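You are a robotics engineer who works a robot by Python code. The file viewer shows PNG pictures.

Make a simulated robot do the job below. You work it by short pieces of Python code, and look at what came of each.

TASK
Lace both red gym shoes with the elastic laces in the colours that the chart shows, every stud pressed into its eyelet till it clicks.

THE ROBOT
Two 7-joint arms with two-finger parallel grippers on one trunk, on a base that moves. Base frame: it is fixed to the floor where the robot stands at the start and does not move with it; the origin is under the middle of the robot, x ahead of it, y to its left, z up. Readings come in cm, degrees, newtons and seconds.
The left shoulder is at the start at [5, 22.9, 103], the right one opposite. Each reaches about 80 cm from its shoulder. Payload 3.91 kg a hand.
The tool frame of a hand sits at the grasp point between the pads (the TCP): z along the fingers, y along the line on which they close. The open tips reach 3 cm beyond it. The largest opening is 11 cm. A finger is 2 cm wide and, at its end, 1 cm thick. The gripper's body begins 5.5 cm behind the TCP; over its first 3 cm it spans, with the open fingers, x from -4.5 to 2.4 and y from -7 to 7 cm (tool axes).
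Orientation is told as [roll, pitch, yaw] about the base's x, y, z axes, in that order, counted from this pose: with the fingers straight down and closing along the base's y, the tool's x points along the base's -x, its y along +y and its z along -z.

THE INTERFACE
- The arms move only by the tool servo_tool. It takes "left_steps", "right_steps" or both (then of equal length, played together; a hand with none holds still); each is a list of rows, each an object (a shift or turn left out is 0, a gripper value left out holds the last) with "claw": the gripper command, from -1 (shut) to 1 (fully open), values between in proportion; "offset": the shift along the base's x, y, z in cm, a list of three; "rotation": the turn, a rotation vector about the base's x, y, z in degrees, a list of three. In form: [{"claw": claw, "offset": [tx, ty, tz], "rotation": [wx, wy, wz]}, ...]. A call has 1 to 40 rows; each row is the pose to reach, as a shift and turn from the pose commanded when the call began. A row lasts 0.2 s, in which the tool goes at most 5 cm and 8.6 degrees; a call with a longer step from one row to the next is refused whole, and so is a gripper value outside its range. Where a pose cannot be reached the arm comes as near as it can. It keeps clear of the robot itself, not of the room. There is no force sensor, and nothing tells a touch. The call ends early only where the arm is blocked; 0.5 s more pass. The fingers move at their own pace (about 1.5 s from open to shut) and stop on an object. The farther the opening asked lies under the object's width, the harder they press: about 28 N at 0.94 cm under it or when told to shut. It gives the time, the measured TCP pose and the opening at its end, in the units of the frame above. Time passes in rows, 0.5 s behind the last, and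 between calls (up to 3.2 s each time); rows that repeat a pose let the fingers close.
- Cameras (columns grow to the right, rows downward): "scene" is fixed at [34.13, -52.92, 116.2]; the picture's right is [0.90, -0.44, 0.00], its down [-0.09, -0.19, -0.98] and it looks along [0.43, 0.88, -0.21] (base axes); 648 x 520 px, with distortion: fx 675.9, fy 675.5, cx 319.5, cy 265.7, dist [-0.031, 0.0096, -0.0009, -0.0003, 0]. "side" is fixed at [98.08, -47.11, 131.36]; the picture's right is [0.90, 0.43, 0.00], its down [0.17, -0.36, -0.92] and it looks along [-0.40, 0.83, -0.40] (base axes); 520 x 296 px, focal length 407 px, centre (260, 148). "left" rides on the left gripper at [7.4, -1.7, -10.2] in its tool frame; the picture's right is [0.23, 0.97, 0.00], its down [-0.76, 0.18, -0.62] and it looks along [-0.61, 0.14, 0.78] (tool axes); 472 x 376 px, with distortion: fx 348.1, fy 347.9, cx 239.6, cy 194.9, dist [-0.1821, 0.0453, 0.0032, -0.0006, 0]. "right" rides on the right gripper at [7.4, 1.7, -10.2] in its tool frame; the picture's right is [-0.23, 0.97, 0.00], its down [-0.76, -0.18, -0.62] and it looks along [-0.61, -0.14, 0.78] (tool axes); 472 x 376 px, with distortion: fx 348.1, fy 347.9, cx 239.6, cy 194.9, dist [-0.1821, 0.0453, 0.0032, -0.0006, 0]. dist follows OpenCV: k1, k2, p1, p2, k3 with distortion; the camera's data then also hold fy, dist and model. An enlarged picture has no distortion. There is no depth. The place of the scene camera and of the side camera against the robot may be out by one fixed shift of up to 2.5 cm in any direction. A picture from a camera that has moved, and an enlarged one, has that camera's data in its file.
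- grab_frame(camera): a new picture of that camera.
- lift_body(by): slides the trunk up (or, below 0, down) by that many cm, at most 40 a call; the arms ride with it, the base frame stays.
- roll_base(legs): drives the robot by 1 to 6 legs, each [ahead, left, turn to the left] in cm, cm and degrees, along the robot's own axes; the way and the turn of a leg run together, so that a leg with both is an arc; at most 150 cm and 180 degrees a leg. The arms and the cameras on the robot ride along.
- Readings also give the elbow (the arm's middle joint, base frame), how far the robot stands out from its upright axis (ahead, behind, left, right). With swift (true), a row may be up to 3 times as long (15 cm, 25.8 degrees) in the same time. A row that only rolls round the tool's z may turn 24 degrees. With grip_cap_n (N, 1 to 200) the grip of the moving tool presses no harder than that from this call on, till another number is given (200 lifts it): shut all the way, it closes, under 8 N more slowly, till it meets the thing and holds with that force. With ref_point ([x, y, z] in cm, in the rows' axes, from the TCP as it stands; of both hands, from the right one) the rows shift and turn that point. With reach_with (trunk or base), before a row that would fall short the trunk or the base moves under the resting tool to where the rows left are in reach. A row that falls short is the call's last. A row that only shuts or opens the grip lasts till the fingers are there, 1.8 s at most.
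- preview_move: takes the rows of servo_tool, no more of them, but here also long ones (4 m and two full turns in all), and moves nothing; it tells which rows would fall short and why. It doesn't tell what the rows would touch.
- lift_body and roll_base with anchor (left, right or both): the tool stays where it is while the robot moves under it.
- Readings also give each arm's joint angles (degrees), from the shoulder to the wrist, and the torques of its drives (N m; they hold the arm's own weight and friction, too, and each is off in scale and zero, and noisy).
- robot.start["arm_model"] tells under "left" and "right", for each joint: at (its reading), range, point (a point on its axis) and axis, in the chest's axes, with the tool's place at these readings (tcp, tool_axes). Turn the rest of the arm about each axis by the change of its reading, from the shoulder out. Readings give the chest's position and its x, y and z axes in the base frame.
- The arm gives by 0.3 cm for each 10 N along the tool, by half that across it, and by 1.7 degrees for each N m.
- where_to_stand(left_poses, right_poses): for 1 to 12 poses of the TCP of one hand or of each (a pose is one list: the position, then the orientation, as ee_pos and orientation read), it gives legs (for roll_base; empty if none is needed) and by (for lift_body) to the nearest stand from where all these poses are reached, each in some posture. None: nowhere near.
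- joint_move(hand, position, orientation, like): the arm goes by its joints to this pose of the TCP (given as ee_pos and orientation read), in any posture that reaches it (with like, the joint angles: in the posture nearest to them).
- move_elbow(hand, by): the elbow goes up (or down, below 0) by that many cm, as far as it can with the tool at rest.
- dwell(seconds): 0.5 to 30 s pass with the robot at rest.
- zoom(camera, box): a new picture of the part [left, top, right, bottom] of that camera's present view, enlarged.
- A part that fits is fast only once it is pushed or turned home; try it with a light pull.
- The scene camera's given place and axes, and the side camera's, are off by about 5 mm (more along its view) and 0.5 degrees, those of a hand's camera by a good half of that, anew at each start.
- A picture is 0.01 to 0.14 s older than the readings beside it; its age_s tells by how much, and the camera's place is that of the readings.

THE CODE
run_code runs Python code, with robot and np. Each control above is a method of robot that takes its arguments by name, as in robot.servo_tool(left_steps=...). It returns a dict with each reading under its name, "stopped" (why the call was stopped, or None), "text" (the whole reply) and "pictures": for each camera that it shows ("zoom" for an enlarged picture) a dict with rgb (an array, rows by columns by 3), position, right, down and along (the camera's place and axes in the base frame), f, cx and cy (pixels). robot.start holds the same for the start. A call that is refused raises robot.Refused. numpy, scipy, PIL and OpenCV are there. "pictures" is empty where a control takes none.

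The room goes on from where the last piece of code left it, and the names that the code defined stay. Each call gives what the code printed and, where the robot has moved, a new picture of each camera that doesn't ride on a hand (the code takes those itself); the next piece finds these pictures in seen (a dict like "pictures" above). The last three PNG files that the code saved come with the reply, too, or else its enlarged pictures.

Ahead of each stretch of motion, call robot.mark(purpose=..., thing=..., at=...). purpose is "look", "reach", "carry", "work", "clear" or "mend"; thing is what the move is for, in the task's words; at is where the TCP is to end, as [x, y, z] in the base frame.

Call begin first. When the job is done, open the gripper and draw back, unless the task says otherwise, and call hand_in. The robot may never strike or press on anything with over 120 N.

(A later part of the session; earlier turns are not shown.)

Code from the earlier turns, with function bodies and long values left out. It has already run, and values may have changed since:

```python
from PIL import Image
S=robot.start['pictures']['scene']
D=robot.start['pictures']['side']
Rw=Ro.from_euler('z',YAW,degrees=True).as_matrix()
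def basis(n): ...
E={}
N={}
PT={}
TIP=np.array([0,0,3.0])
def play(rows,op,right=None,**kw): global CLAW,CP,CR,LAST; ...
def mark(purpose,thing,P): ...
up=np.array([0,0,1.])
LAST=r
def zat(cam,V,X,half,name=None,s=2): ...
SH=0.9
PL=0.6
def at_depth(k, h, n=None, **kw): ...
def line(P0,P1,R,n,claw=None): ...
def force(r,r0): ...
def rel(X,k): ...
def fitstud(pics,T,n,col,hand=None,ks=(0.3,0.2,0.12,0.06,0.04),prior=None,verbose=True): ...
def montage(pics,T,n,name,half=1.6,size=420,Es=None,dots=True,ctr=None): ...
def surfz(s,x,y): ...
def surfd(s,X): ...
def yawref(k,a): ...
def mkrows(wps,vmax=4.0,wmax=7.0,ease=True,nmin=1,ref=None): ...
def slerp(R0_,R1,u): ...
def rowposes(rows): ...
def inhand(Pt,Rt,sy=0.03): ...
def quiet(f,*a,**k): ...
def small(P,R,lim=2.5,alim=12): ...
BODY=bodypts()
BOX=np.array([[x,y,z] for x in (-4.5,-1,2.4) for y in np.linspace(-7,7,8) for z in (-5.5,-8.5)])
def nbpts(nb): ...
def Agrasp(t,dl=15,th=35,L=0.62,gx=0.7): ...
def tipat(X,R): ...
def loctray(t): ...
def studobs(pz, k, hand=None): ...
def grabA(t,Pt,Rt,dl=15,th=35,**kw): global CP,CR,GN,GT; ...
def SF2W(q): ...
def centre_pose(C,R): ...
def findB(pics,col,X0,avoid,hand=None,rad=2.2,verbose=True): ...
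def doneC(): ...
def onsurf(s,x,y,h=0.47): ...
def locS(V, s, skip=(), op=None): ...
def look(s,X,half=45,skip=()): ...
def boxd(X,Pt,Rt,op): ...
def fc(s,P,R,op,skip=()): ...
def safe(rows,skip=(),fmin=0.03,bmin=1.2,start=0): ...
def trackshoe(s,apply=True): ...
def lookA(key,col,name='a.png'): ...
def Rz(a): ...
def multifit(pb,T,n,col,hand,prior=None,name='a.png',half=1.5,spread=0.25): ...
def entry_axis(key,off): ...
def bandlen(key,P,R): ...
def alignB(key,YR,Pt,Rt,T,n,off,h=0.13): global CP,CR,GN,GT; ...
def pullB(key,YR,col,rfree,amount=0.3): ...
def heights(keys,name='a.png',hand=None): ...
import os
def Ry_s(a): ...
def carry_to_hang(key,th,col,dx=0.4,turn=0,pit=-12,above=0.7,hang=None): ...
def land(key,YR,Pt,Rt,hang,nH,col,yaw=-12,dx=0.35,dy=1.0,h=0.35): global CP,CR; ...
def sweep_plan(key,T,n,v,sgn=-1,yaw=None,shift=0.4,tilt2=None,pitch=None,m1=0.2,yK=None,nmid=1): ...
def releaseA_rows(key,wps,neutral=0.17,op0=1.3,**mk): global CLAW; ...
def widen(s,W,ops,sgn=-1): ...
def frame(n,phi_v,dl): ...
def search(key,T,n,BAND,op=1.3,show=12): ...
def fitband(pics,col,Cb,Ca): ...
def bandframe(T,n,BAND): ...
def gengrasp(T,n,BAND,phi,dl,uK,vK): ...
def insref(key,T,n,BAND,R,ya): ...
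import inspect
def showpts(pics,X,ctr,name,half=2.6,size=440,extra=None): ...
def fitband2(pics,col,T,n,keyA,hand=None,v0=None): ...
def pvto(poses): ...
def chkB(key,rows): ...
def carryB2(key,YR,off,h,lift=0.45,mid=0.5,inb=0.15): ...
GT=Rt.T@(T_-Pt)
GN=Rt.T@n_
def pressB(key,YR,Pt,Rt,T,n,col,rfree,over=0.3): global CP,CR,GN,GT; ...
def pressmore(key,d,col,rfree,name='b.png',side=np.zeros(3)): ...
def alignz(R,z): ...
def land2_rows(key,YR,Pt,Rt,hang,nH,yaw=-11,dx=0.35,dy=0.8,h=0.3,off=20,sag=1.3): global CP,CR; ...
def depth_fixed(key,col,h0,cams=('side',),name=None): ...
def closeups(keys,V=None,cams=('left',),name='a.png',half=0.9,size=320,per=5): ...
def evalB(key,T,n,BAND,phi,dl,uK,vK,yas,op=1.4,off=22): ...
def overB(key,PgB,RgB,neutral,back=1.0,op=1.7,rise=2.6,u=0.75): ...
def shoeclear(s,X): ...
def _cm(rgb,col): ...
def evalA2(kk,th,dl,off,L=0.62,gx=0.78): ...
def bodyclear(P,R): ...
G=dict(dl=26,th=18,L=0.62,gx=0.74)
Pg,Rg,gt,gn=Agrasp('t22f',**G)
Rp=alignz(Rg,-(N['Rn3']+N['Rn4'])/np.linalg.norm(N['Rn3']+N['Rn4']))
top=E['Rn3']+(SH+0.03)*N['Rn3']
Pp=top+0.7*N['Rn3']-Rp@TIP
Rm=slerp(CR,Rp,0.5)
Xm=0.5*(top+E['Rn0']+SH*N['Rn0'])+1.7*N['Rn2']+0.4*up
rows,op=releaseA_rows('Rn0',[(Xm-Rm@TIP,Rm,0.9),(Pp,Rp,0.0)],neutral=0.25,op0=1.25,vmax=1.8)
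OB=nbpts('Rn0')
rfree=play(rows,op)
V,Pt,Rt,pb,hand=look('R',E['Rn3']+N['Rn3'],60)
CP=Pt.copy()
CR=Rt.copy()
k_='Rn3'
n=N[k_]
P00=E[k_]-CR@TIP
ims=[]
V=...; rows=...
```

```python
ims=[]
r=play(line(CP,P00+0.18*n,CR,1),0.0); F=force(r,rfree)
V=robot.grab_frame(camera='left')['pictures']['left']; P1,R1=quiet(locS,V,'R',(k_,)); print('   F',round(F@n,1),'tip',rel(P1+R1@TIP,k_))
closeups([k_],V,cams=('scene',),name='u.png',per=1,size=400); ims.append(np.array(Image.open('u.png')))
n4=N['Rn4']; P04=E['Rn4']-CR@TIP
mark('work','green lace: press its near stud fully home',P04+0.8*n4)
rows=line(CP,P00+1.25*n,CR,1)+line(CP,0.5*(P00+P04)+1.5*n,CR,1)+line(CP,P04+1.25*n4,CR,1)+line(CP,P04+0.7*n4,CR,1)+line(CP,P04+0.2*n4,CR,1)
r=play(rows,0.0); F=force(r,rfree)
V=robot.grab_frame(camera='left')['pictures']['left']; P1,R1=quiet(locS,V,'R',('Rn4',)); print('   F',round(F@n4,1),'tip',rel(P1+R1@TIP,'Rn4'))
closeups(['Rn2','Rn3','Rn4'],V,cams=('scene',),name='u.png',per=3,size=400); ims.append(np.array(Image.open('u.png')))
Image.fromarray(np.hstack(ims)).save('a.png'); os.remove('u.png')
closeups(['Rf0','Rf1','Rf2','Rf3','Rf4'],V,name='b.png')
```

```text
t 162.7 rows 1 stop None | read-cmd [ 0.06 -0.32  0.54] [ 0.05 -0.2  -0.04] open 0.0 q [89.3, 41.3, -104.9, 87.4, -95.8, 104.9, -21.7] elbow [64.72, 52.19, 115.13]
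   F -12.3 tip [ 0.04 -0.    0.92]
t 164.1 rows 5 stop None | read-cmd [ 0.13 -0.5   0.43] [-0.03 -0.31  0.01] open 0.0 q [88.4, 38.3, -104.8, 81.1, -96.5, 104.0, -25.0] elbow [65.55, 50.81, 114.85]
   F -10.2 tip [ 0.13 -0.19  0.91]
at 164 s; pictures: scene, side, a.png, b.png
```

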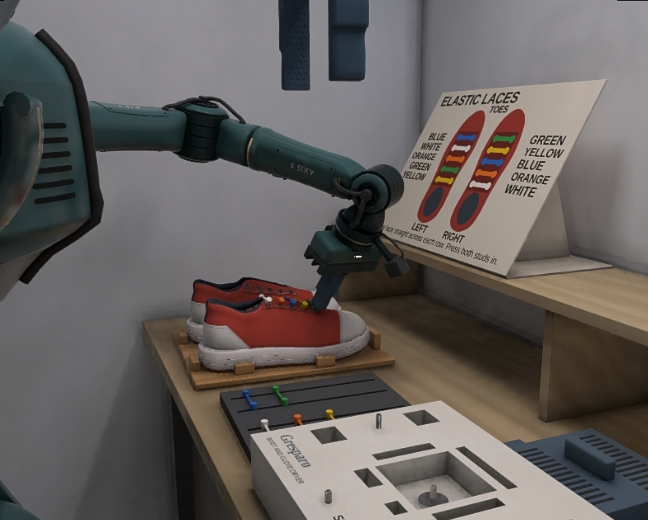

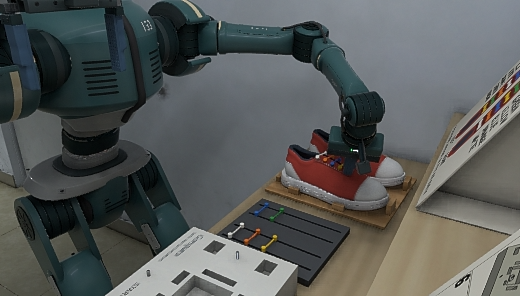

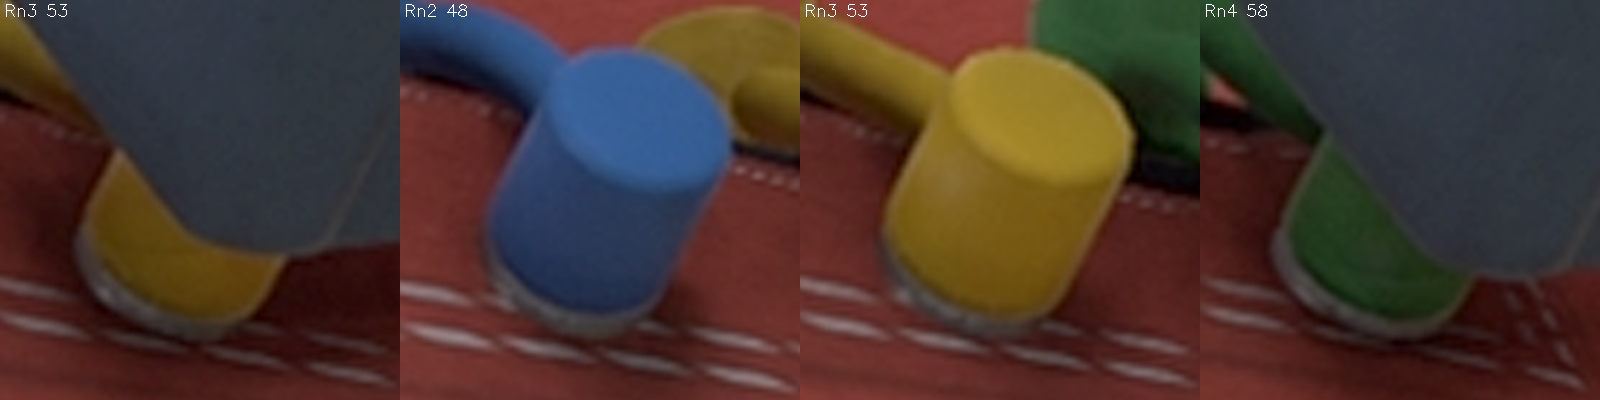

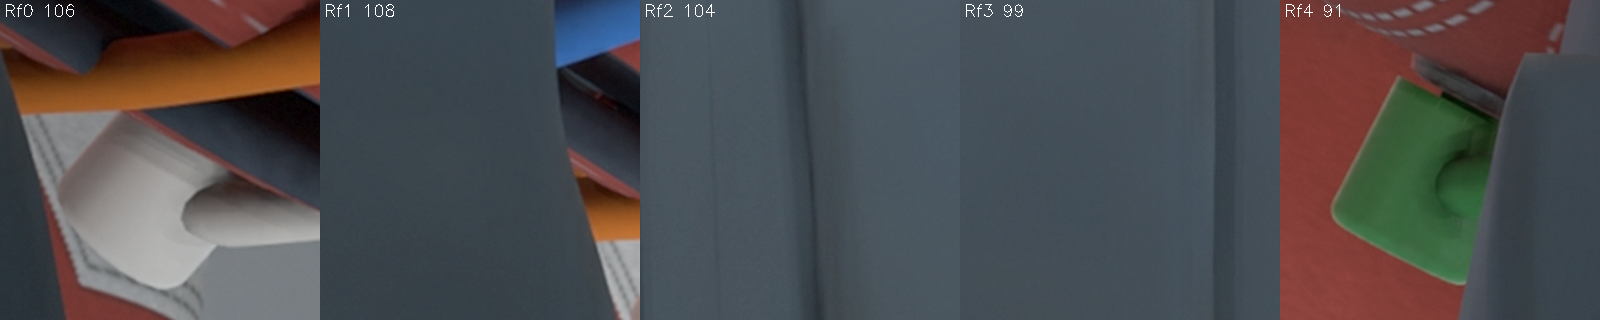

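```python
t='t22f'; G=dict(dl=26,th=18,L=0.62,gx=0.74); ORANGE_NEAR=True
Pg,Rg,gt,gn=Agrasp(t,**G)
X0=CP+CR@TIP; X1=X0+2.2*N['Rn4']; X3=Pg+Rg@TIP
X2=np.array([0.5*X1[0]+0.5*X3[0],29.0,X1[2]-0.3]); R2=slerp(CR,Rg,0.6)
wps=[(tipat(X1,CR),CR,0.3),(tipat(X2,R2),R2,1.9),(Pg+4.2*up+[0,1.0,0],Rg,1.9),(Pg+1.2*up,Rg,1.9)]
rows,op=mkrows(wps,vmax=3.8); safe(rows,('Rn4',),start=0)
mark('reach','yellow lace',Pg); play(rows,op)
V,Pt,Rt,obs=loctray(t); assert any(o[1]==t for o in obs)
ORANGE_NEAR=False; trackshoe('R'); trackshoe('L')
closeups(['Rn0','Rn1','Rn2','Rn3','Rn4'],cams=('scene',),name='b.png')
pz=zat('left',V,[PT[t]-0.45*up],60); montage([pz],PT[t],up,'c.png',half=2,size=400)
```

```text
10 rows; least clearance finger-shoe, finger-studs, body-shoe, room [0.99 0.76 5.8  3.3 ] every row is in reach
t 166.4 rows 10 stop None | read-cmd [ 0.1   0.13 -0.17] [ 0.33 -0.12  0.21] open 1.89 q [83.4, 11.4, -109.5, 83.4, -92.4, 94.9, 4.7] elbow [68.15, 36.76, 112.16]
['t22f', 't21f', 't22n', 't21n', 't20n']
loc: ex [-0.05  0.08  0.    0.06  0.02 -0.03] maxres 2.2 true-cmd [ 0.18  0.06 -0.12] [ 0.15 -0.26  0.19]
shoe R [-0.09  0.   -0.03  0.03  0.08 -0.64] n [5, 5] maxres 1.0
shoe L [ 0.    0.   -0.   -0.    0.01 -0.08] n [5, 5] maxres 0.3
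at 166 s; pictures: scene, side, b.png, c.png
```

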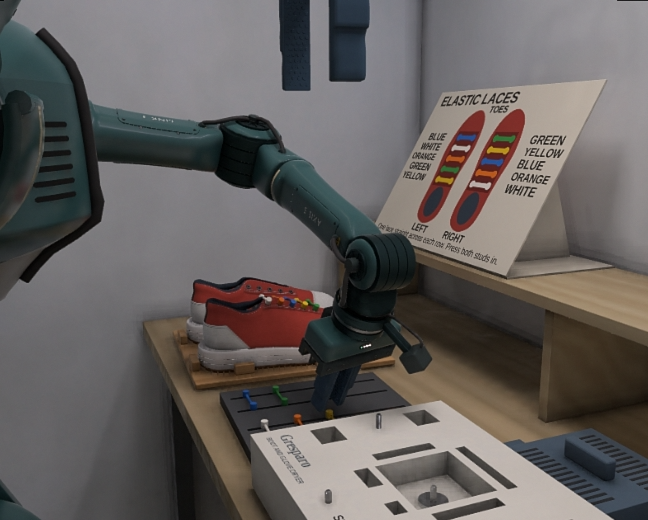

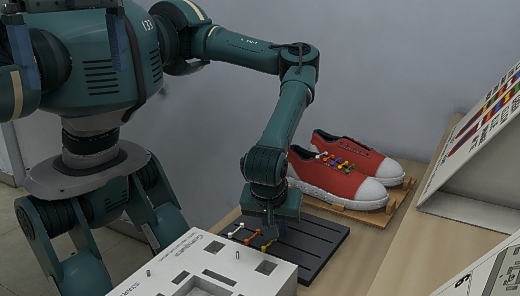

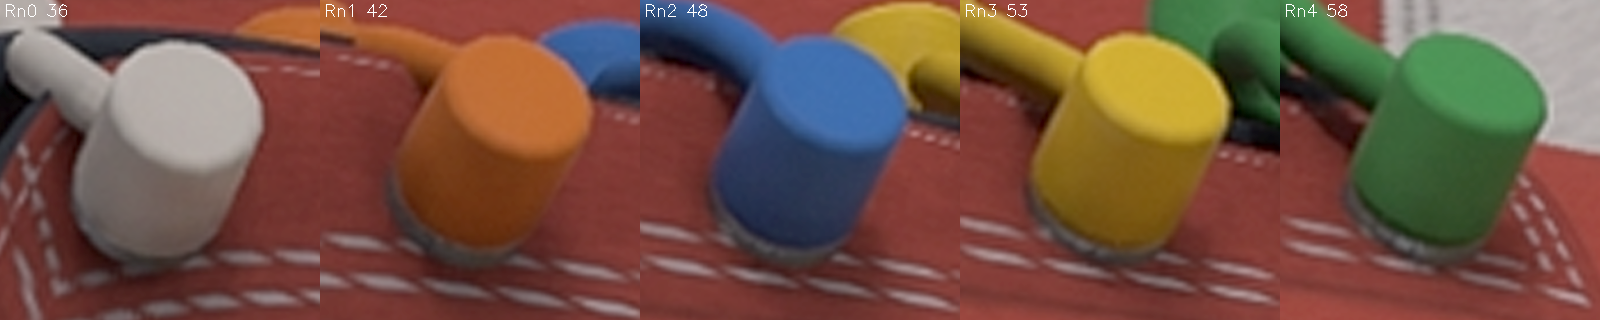

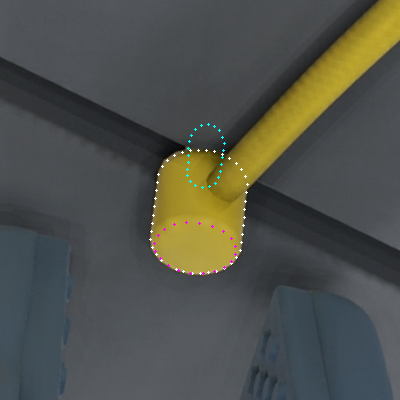

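```python
SEAT=0.06
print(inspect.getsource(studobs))
SRC={}
for fn in (studobs,locS,trackshoe):
    src=inspect.getsource(fn).replace('E[k]+SH*N[k]','E[k]+(SH-SEAT)*N[k]').replace('E0[k]+SH*N0[k]','E0[k]+(SH-SEAT)*N0[k]'); SRC[fn.__name__]=src; print(fn.__name__,src.count('SEAT')); exec(src,globals())
trackshoe('R')
r=grabA('t22f',Pt,Rt,**G)
KEY='Lf0'; COLN='yellow'; TH=18
```

```text
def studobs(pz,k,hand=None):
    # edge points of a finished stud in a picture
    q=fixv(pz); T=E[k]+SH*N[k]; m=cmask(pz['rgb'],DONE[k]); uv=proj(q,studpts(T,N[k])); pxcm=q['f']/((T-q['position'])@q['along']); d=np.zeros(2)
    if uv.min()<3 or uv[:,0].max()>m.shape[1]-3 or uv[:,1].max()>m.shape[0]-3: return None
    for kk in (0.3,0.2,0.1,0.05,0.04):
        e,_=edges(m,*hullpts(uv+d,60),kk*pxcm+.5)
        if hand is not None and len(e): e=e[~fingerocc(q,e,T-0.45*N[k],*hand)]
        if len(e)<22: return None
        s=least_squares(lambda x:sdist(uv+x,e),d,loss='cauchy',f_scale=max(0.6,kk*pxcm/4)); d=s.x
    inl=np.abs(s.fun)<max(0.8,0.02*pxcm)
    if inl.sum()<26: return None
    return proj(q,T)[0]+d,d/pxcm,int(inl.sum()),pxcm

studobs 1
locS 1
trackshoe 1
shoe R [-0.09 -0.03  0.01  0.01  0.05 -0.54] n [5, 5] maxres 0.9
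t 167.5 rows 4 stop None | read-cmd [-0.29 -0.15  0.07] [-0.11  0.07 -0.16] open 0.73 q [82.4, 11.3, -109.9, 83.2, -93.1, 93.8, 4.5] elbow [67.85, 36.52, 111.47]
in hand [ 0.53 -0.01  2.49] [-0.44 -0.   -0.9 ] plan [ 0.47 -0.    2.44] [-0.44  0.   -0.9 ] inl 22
at 168 s; pictures: scene, side, a.png
```

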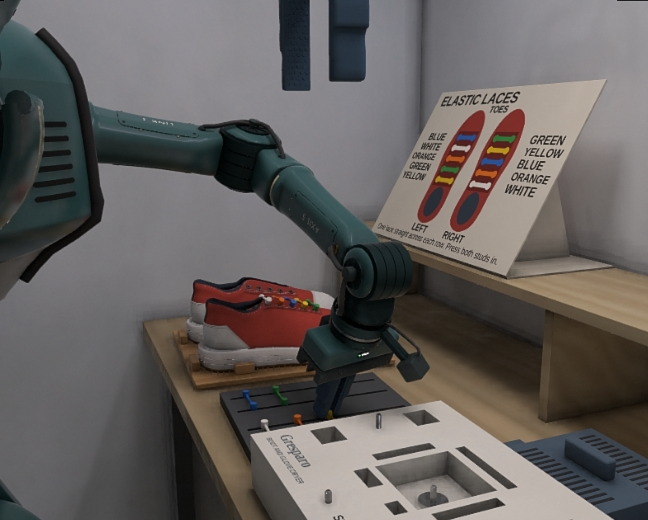

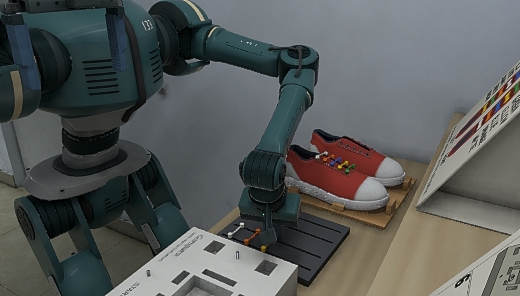

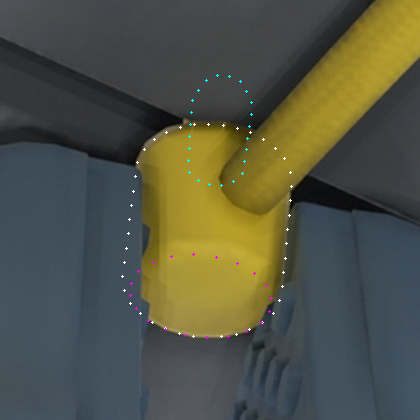

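```python
def carry_to_hang(key,th,col,dx=0.45,dy=0.75,pit=-5,off=10,above=0.8,hang=(0.1,1.42,3.3),run=True):
    s=key[0]; YR=yawref(key,th); Ph,Rh=at_depth(key,0.35,n=entry_axis(key,off),roll_ref=YR); ref=GT-0.45*GN; C0=CP+CR@ref
    R4=Ry_s(pit)@Rh
    q=Rw.T@E[s+'n'+key[2]]; Bl=onsurf(s,q[0]+dx,q[1]+dy)
    C4=Bl+Rw@np.array(hang)+[0,0,above]
    C2=np.array([0.7*C0[0]+0.3*C4[0],max(C0[1]+1.5,0.5*(C0[1]+33)),90.5]); C3=np.array([0.3*C0[0]+0.7*C4[0],39.5,95.6]); C35=C4+Rw@[0,-4.5,0]; C35[2]=max(C4[2]+0.9,95.0)
    Rs=[slerp(CR,R4,u) for u in (0.2,0.55,0.95)]
    wps=[(CP+2.5*up,CR,None)]+[(centre_pose(C,R),R,None) for C,R in zip((C2,C3,C35,C4),Rs+[R4])]
    rows,op=mkrows(wps,vmax=3.6,ref=ref); safe(rows)
    Bs=np.array([P+R@ref-Rw@np.array(hang) for P,R in rowposes(rows)]); ok=Bs[:,1]>25
    print('hanging stud over shoes',np.round([min(shoeclear('R',b[None]),shoeclear('L',b[None]))-0.45 for b in Bs[ok]],1))
    if not run: return
    mark('carry',col+' lace',at_depth(key,-PL,roll_ref=YR)[0]); play(rows,0.0)
    trackshoe(s); Xc=C4+Rw@[0,-1,-2.2]
    V,Pt,Rt,pb,hand=look(s,Xc,95)
    T,n,v=findB(pb,col,Xc-[0,0,1],doneC()+[Pt+Rt@ref],hand,rad=1.6); hg=(T-0.45*n)-(Pt+Rt@ref); print('hang',Rw.T@hg)
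    montage(pb,T,n,'a.png',half=3,size=400,ctr=Xc)
    return YR,Pt,Rt,hg,n,pb
carry_to_hang(KEY,TH,COLN,run=False)
for x in (66.5,67,67.5): print(x,[round(float(surfz('L',np.array(x),np.array(y))),2) for y in (63.5,64,64.5,65,65.5,66,66.5,67)])
```

```text
14 rows; least clearance finger-shoe, finger-studs, body-shoe, room [1.05 4.09 5.8  3.4 ] every row is in reach
hanging stud over shoes [6.5 7.7 7.5 3.1 2.1 5.3 8.1 3.5 0.6]
66.5 [88.26, 88.92, 89.38, 89.65, 89.74, 89.67, 89.44, 89.07]
67 [88.2, 88.86, 89.32, 89.59, 89.68, 89.61, 89.38, 89.01]
67.5 [88.1, 88.75, 89.21, 89.47, 89.57, 89.5, 89.28, 88.93]
at 168 s; pictures: scene, side
```

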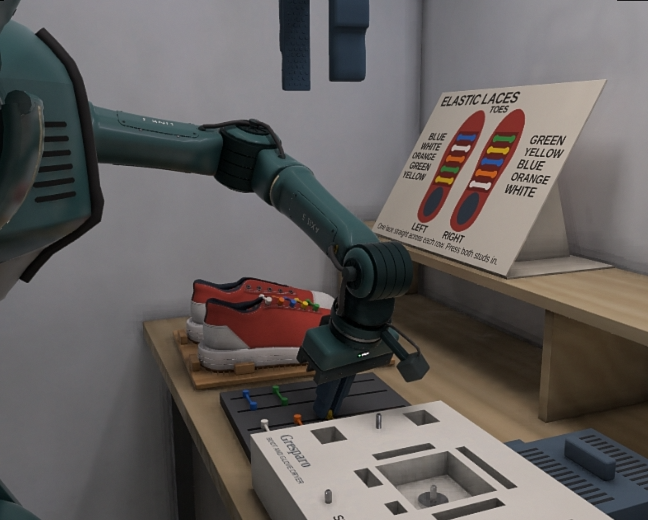

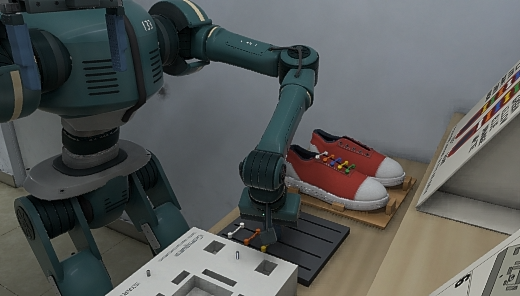

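```python
YR,Pt,Rt,hang,nH,pb=carry_to_hang(KEY,TH,COLN)
Xg=np.array([SF2W([x,y,float(surfz('L',np.array(x),np.array(y)))]) for x in (66.5,67.0,67.5,68.0) for y in (63.8,64.1,64.4,64.7)])
V=robot.grab_frame(camera='left')['pictures']['left']; Xc=SF2W([67.2,64.4,89.2])
pb2=[zat('left',V,[Xc],50),zat('scene',S,[Xc],54),zat('side',D,[Xc],44)]
showpts(pb2,Xg,Xc,'b.png',half=2.0,size=480)
```

```text
14 rows; least clearance finger-shoe, finger-studs, body-shoe, room [1.05 4.09 5.8  3.4 ] every row is in reach
hanging stud over shoes [6.5 7.7 7.5 3.1 2.1 5.3 8.1 3.5 0.6]
t 170.9 rows 14 stop None | read-cmd [-0.23 -0.02  0.06] [0.   0.31 0.03] open 0.73 q [96.2, 80.9, -99.3, 87.7, -79.3, 94.5, -68.5] elbow [49.31, 66.34, 116.45]
shoe L [ 0.    0.   -0.    0.    0.01 -0.06] n [5, 5] maxres 0.3
loc Ln0 Ln1 Lf1 Ln2 Lf2 Ln3 Lf3 Lf4 ex [ 0.09 -0.07 -0.17] sd [0.04 0.03 0.03] maxres 2.0 true-cmd [-0.11 -0.03 -0.  ] [-0.13  0.2   0.27]
B centre [67.05 64.23 90.25] axis [-0.16 -0.98  0.08] yaw(top to toe) -9 elev 4 band [0.03 0.07 1.  ] inl [153, 131, 78] over surf [0.85]
hang [-0.16 -1.28 -3.42]
at 171 s; pictures: scene, side, a.png, b.png
```

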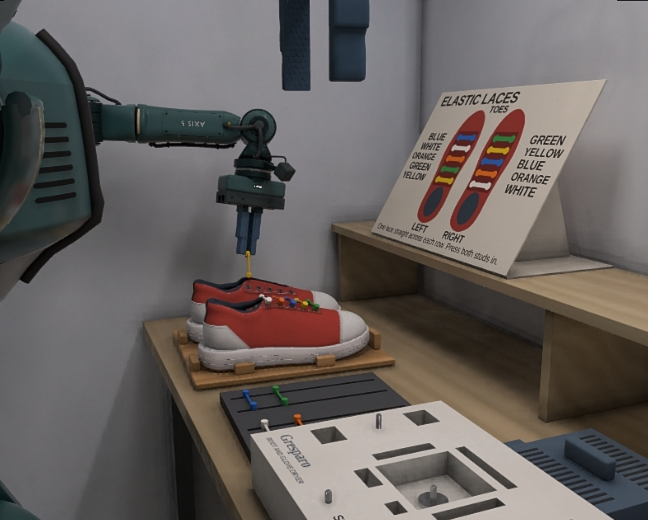

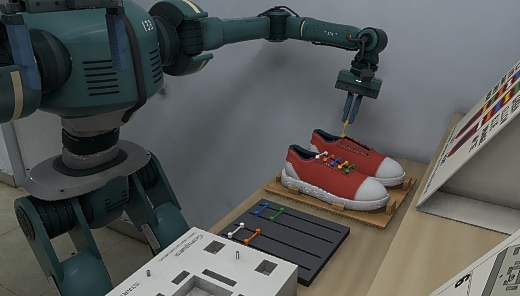

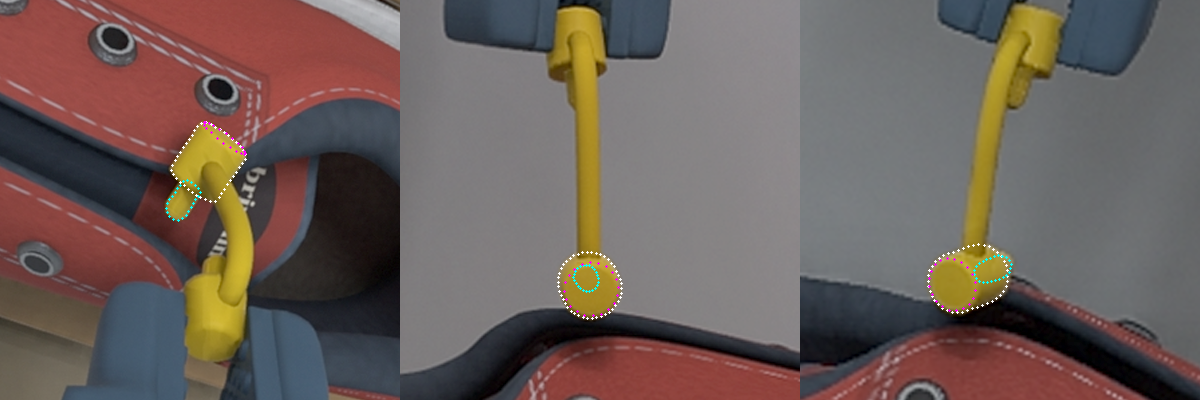

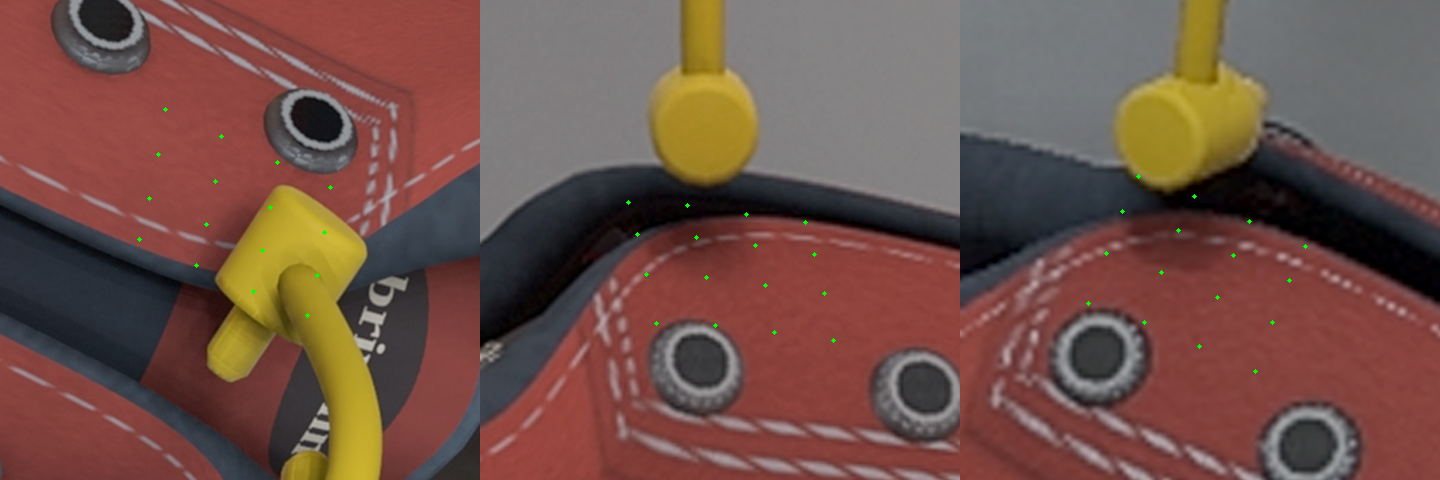

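```python
def land2_rows(key,YR,Pt,Rt,hang,nH,yaw=-11,dx=0.35,dy=0.8,h=0.3,off=20,sag=1.3,z=None):
    s=key[0]; m=Rw.T@nH; turn=yaw-np.degrees(np.arctan2(m[0],-m[1])); turn=turn if abs(turn)>3 else 0
    q=Rw.T@E[s+'n'+key[2]]; Bl=onsurf(s,q[0]+dx,q[1]+dy)
    if z is None: z=float(surfz(s,np.array(q[0]+dx),np.array(q[1]+1.25)))+0.45
    Bl[2]=z
    Ph,Rh=at_depth(key,h,n=entry_axis(key,off),roll_ref=YR); ref=GT-0.45*GN; Ch=Ph+Rh@ref
    R4=Rz(turn)@CR; C4=Bl-Rz(turn)@hang; w4=(centre_pose(C4,R4),R4,None)
    rows,op=mkrows([(w4[0]+[0,0,0.3],R4,None),w4] if abs(turn)>6 else [w4],vmax=0.7,ref=ref,nmin=2)
    a=C4-Bl; b=Ch-Bl
    for u,w in ((0.14,0.05),(0.32,0.2),(0.52,0.42),(0.72,0.68),(0.89,0.9),(1.0,1.0)):
        d=(1-u)*a/np.linalg.norm(a)+u*b/np.linalg.norm(b); d/=np.linalg.norm(d)
        L=(1-u)*np.linalg.norm(a)+u*np.linalg.norm(b)-sag*u*(1-u)
        R=slerp(R4,Rh,w); P=centre_pose(Bl+L*d,R); rows+=line(P,P,R,1,claw=0)
    print('turn',round(turn),'B lands',Rw.T@Bl,'hang',np.linalg.norm(a).round(2),'reach at hover',np.linalg.norm(b).round(2),'seated',np.linalg.norm(E[key]+0.45*N[key]-Bl).round(2),'pin over surface',np.round([surfd(s,P+R@(GT-1.5*GN))[0] for P,R in rowposes(rows)],2))
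    return rows
CP=CP+0.6*(Pt-CP); OFF=8
rows=land2_rows(KEY,YR,Pt,Rt,hang,nH,yaw=-3,dx=0.5,dy=0.98,off=OFF,h=0.28,sag=0.9); safe(rows)
rfree=play(rows,0.0)
Pt,Rt,e,pb=lookA(KEY,COLN)
hand=(Pt,Rt,LAST['left_opening'])
TB,nB,vB=findB(pb,COLN,SF2W([67.3,64.4,89.8]),doneC()+[Pt+Rt@(GT-0.45*GN)],hand,rad=1.5)
TB,nB=multifit(pb,TB,nB,COLN,hand,name='b.png',half=1.8,spread=0.2)
```

```text
turn 6 B lands [67.27 64.37 89.8 ] hang 3.65 reach at hover 3.76 seated 3.29 pin over surface [2.97 2.82 2.63 2.37 1.89 1.36 0.93 0.64 0.47]
9 rows; least clearance finger-shoe, finger-studs, body-shoe, room [1.29 1.1  7.4  7.1 ] every row is in reach
t 173.4 rows 9 stop None | read-cmd [-0.11 -0.19  0.07] [-0.1   0.02 -0.04] open 0.73 q [91.0, 77.5, -100.9, 77.2, -76.7, 93.7, -76.3] elbow [50.86, 65.57, 116.0]
shoe L [ 0.    0.   -0.    0.    0.02 -0.06] n [5, 5] maxres 0.3
loc Ln0 Lf1 Lf2 Lf3 Lf4 ex [-0.04 -0.11 -0.19] sd [0.03 0.03 0.02] maxres 1.4 true-cmd [-0.08 -0.17  0.01] [-0.11 -0.11  0.02]
tip rel [-0.05 -0.14  0.16]
B centre [67.09 64.27 89.76] axis [-0.01 -0.99  0.16] yaw(top to toe) 0 elev 9 band [-0.22  0.16  0.96] inl [165, 145, 75] over surf [0.48]
B [67.09 64.27 89.76] yaw 0 elev 9 inl [165, 165, 162, 161, 161] in tool [4.69 0.5  3.85] [0.97 0.23 0.02]
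at 173 s; pictures: scene, side, a.png, b.png
```

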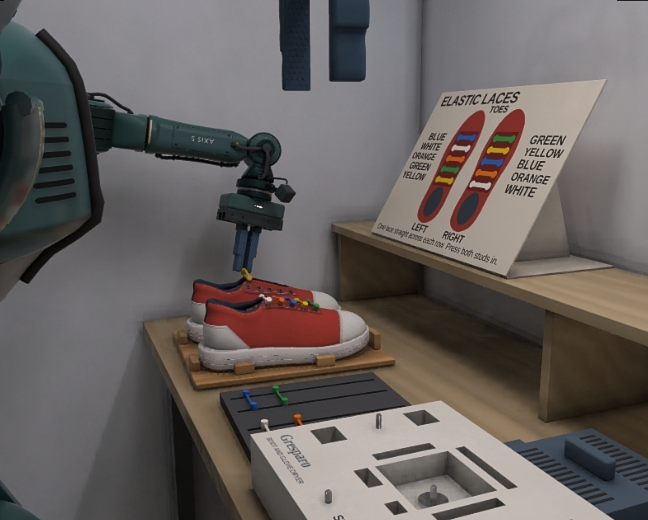

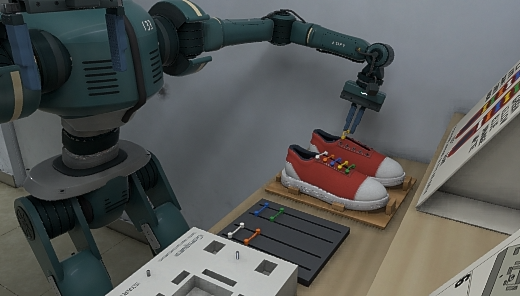

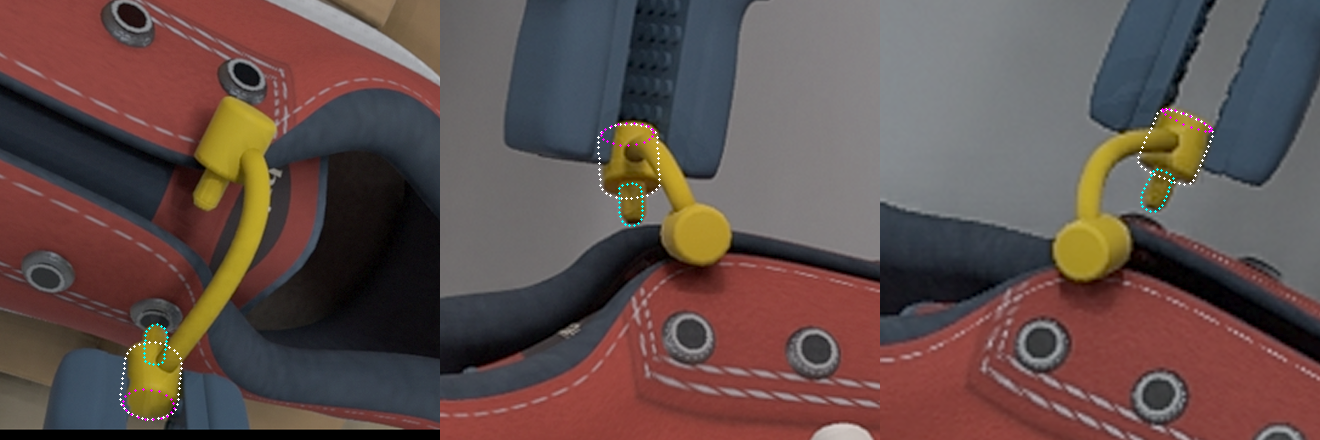

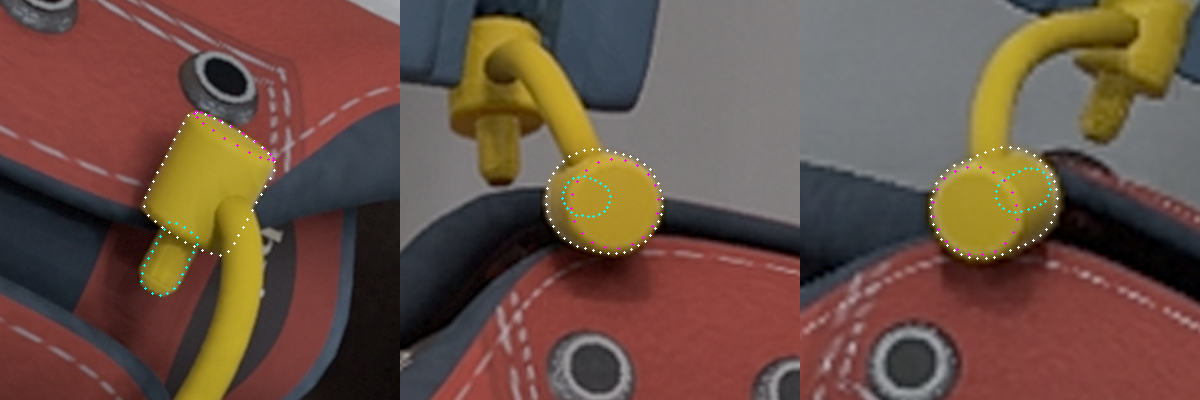

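```python
def refitA(key,col,Pt,Rt,name='c.png'):
    global GT,GN
    V=robot.grab_frame(camera='left')['pictures']['left']; Pt,Rt=quiet(locS,V,key[0],(key,)); X=Pt+Rt@(GT-0.7*GN)
    pa=[zat('left',V,[X],40),zat('scene',S,[X],54),zat('side',D,[X],44)]; hand=(Pt,Rt,LAST['left_opening']); n0=Rt@GN; T0=Pt+Rt@GT
    pr=lambda T,n:np.r_[inhand(Pt,Rt,0.04)(T,n),(n-n0)/0.04,(T-T0)/0.12]
    T,n=fitstud(pa,T0,n0,col,hand=hand,prior=pr,ks=(0.12,0.08,0.05,0.04),verbose=False)
    print('A in tool',Rt.T@(T-Pt),Rt.T@n,'was',GT,GN,'inl',fitstud.inl,'tip rel',rel(T-1.5*n,key)); montage(pa,T,n,name,half=1.2,size=360)
    if fitstud.inl>50 and np.linalg.norm(T-T0)<0.2: GT=Rt.T@(T-Pt); GN=Rt.T@n
    return Pt,Rt
def enterA(key,YR,Pt,Rt,off,col,hend=-0.36):
    global CP,CR
    CP=Pt.copy(); CR=Rt.copy(); a,b,n=basis(N[key]); rows=[]
    steps=((0.08,1),(-0.08,0.95),(-0.18,0.7),(-0.27,0.4),(hend,0.1)) if off>14 else ((0.08,1),(-0.12,0.7),(hend,0))
    for h,w in steps:
        P,R=at_depth(key,h,n=entry_axis(key,off*w),roll_ref=YR); P=P+a*0.12*np.sin(np.radians(off*w))*(h<0); rows+=line(P,P,R,1)
    small(P,R,2.5,30); txt=robot.preview_move(left_steps=rows)['text']; assert txt.startswith('every row'),txt
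    print(bodyclear(P,R),fc(key[0],*at_depth(key,-PL-0.08,roll_ref=YR),0.74,(key,)))
    mark('work',col+' lace: press its stud into the eyelet',at_depth(key,-PL,roll_ref=YR)[0])
    return play(rows,0.0)
def seeB2(key,col,T,n,name='b.png'):
    trackshoe(key[0]); V=robot.grab_frame(camera='left')['pictures']['left']; Pt,Rt=locS(V,key[0],(key,)); hand=(Pt,Rt,LAST['left_opening'])
    X=T-0.45*n; pb=[zat('left',V,[X],70),zat('scene',S,[X],54),zat('side',D,[X],44)]
    T1,n1=multifit(pb,T,n,col,hand,name=name,half=2.0,spread=0.2)
    if fitstud.inl<90:
        T1,n1,v=findB(pb,col,X,doneC()+[Pt+Rt@(GT-0.45*GN)],hand,rad=1.5); T1,n1=multifit(pb,T1,n1,col,hand,name=name,half=2.0,spread=0.2)
    print('A underside by hand',rel(Pt+Rt@(GT-SH*GN),key))
    return Pt,Rt,T1,n1,pb
Pt,Rt=refitA(KEY,COLN,Pt,Rt)
r0=enterA(KEY,YR,Pt,Rt,OFF,COLN)
Pt,Rt,TB,nB,pb=seeB2(KEY,COLN,TB,nB)
closeups([KEY],robot.grab_frame(camera='left')['pictures']['left'],cams=('left','scene','side'),per=3,size=360,half=1.2)
```

```text
A in tool [ 0.56 -0.03  2.45] [-0.42  0.   -0.91] was [ 0.53 -0.01  2.49] [-0.44 -0.   -0.9 ] inl 112 tip rel [-0.02 -0.15  0.18]
{'R': 10.6, 'L': 7.6, 'Rbox': 10.1, 'Lbox': 7.7, 'wall': 3.8, 'shelf': 14.0, 'dryer': 52.2} [0.34, 0.38, 129.79, 129.79]
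t 174.6 rows 3 stop None | read-cmd [0.03 0.07 0.1 ] [ 0.13 -0.04 -0.03] open 0.73 q [88.0, 77.2, -100.0, 71.0, -68.5, 93.3, -83.5] elbow [51.15, 65.66, 115.58]
shoe L [ 0.   -0.   -0.    0.    0.01 -0.04] n [5, 5] maxres 0.3
loc Ln0 Lf1 Lf2 Lf3 Lf4 ex [ 0.06 -0.09 -0.08] sd [0.03 0.03 0.02] maxres 0.8 true-cmd [-0.01  0.09  0.18] [ 0.02 -0.2   0.15]
B [67.09 64.28 89.76] yaw -1 elev 9 inl [160, 160, 158, 156, 153] in tool [4.58 0.43 4.03] [0.96 0.22 0.19]
A underside by hand [-0.03 -0.05  0.43]
at 175 s; pictures: scene, side, c.png, b.png, a.png
```

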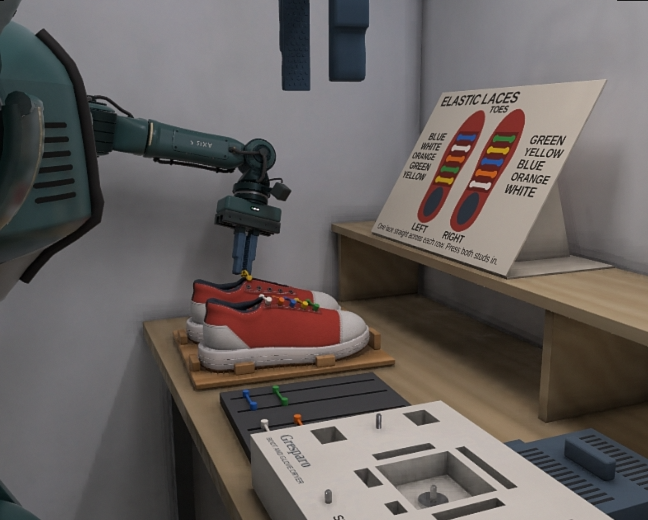

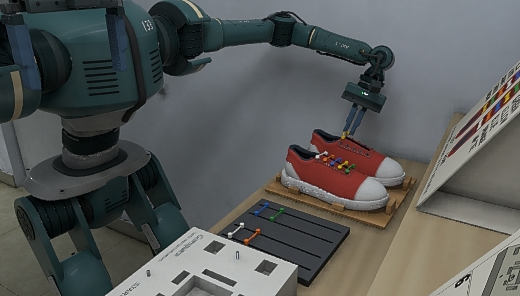

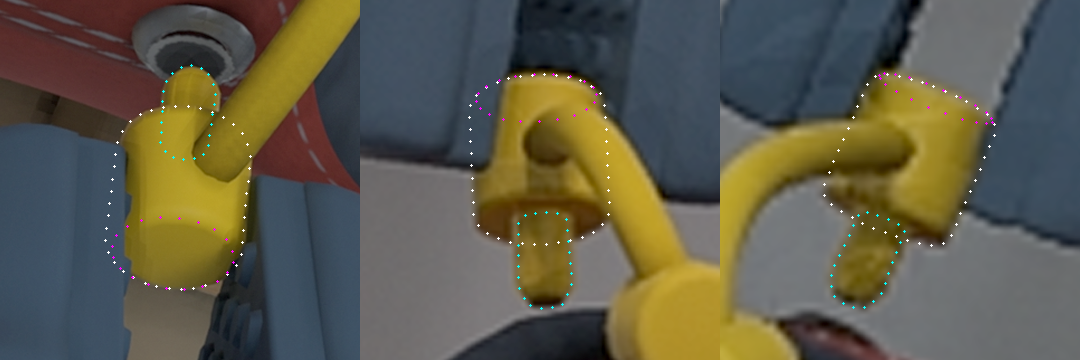

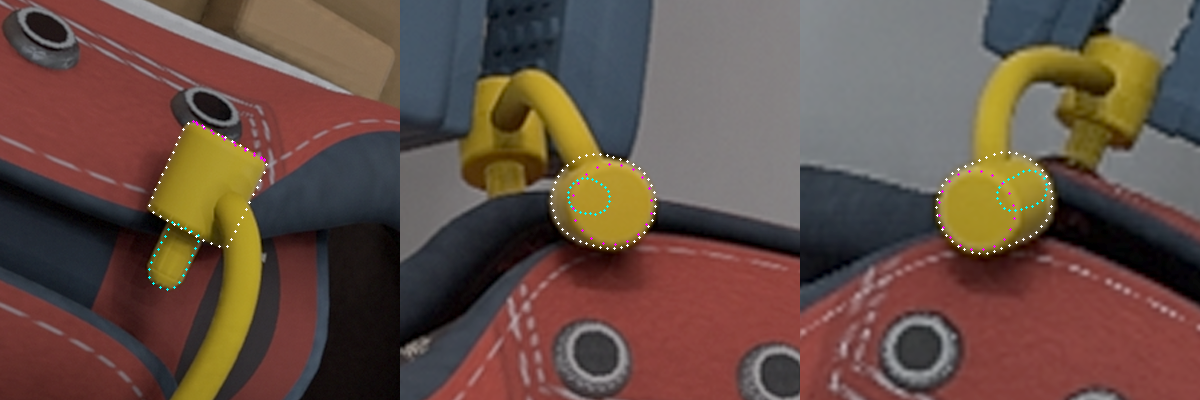

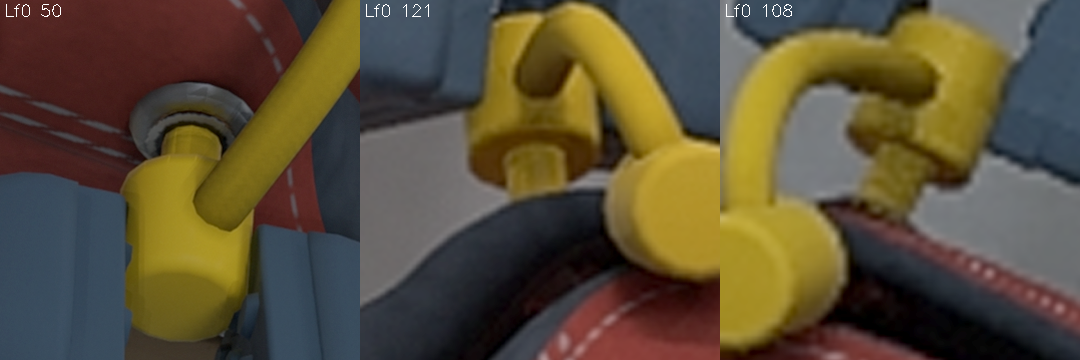

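```python
def homeA(key,YR,col,rfree,over=0.6,pullto=0.13):
    Pe,Re=at_depth(key,-PL-over,roll_ref=YR); small(Pe,Re,1.3,6); n=N[key]
    r=play(line(CP,Pe,Re,3),0.0); trackshoe(key[0])
    V=robot.grab_frame(camera='left')['pictures']['left']; P1,R1=quiet(locS,V,key[0],(key,)); u=rel(P1+R1@(GT-SH*GN),key)
    print('  press: give',round((P1-CP)@n,2),'F',round(force(r,rfree)@n,1),'underside',u)
    closeups([key],V,cams=('left','side'),per=2,size=360,half=1.1,name='u.png'); im=[np.array(Image.open('u.png'))]
    assert u[2]<0.03
    Pp=Pe+(over+pullto)*n; e0=E[key].copy(); mark('work',col+' lace: light pull on its stud',Pp)
    r=play(line(CP,Pp,Re,2),0.0); trackshoe(key[0])
    V=robot.grab_frame(camera='left')['pictures']['left']; P1,R1=quiet(locS,V,key[0],(key,)); u2=rel(P1+R1@(GT-SH*GN),key)
    print('  pull: give',round((P1-CP)@n,2),'F',round(force(r,rfree)@n,1),'underside',u2,'eyelet came',round((E[key]-e0)@n,2))
    closeups([key],V,cams=('left','side'),per=2,size=360,half=1.1,name='u.png'); im.append(np.array(Image.open('u.png'))); os.remove('u.png')
    Image.fromarray(np.hstack(im)).save('a.png'); return -float((P1-CP)@n)
NEU=homeA(KEY,YR,COLN,rfree)
Pt,Rt,TB,nB,pb=seeB2(KEY,COLN,TB,nB)
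```

```text
t 175.5 rows 3 stop None | read-cmd [-0.04  0.3   0.39] [ 0.14 -0.12  0.08] open 0.73 q [87.5, 77.4, -100.0, 72.0, -68.5, 92.4, -82.7] elbow [51.08, 65.74, 115.22]
shoe L [-0.01 -0.05  0.01 -0.   -0.01  0.03] n [5, 5] maxres 0.3
  press: give 0.51 F -9.1 underside [-0.02 -0.05 -0.06]
t 176.5 rows 2 stop None | read-cmd [-0.13 -0.07 -0.03] [0.02 0.06 0.03] open 0.73 q [87.5, 77.1, -99.9, 71.2, -68.5, 93.1, -83.3] elbow [51.11, 65.61, 115.55]
shoe L [ 0.01  0.11  0.08 -0.08  0.06 -0.33] n [5, 5] maxres 1.0
  pull: give -0.05 F 4.8 underside [-0.02 -0.02 -0.07] eyelet came 0.18
shoe L [ 0.01  0.11  0.08 -0.08  0.05 -0.35] n [5, 5] maxres 1.0
loc Ln0 Ln1 Lf1 Lf2 Lf3 Lf4 ex [ 0.04 -0.1  -0.14] sd [0.03 0.03 0.02] maxres 1.1 true-cmd [-0.03 -0.02 -0.04] [ 0.15 -0.01  0.01]
B [67.03 64.33 89.78] yaw -1 elev 0 inl [148, 148, 148, 148, 143] in tool [4.42 0.49 3.71] [0.93 0.17 0.33]
A underside by hand [-0.02 -0.02 -0.07]
at 176 s; pictures: scene, side, a.png, b.png
```

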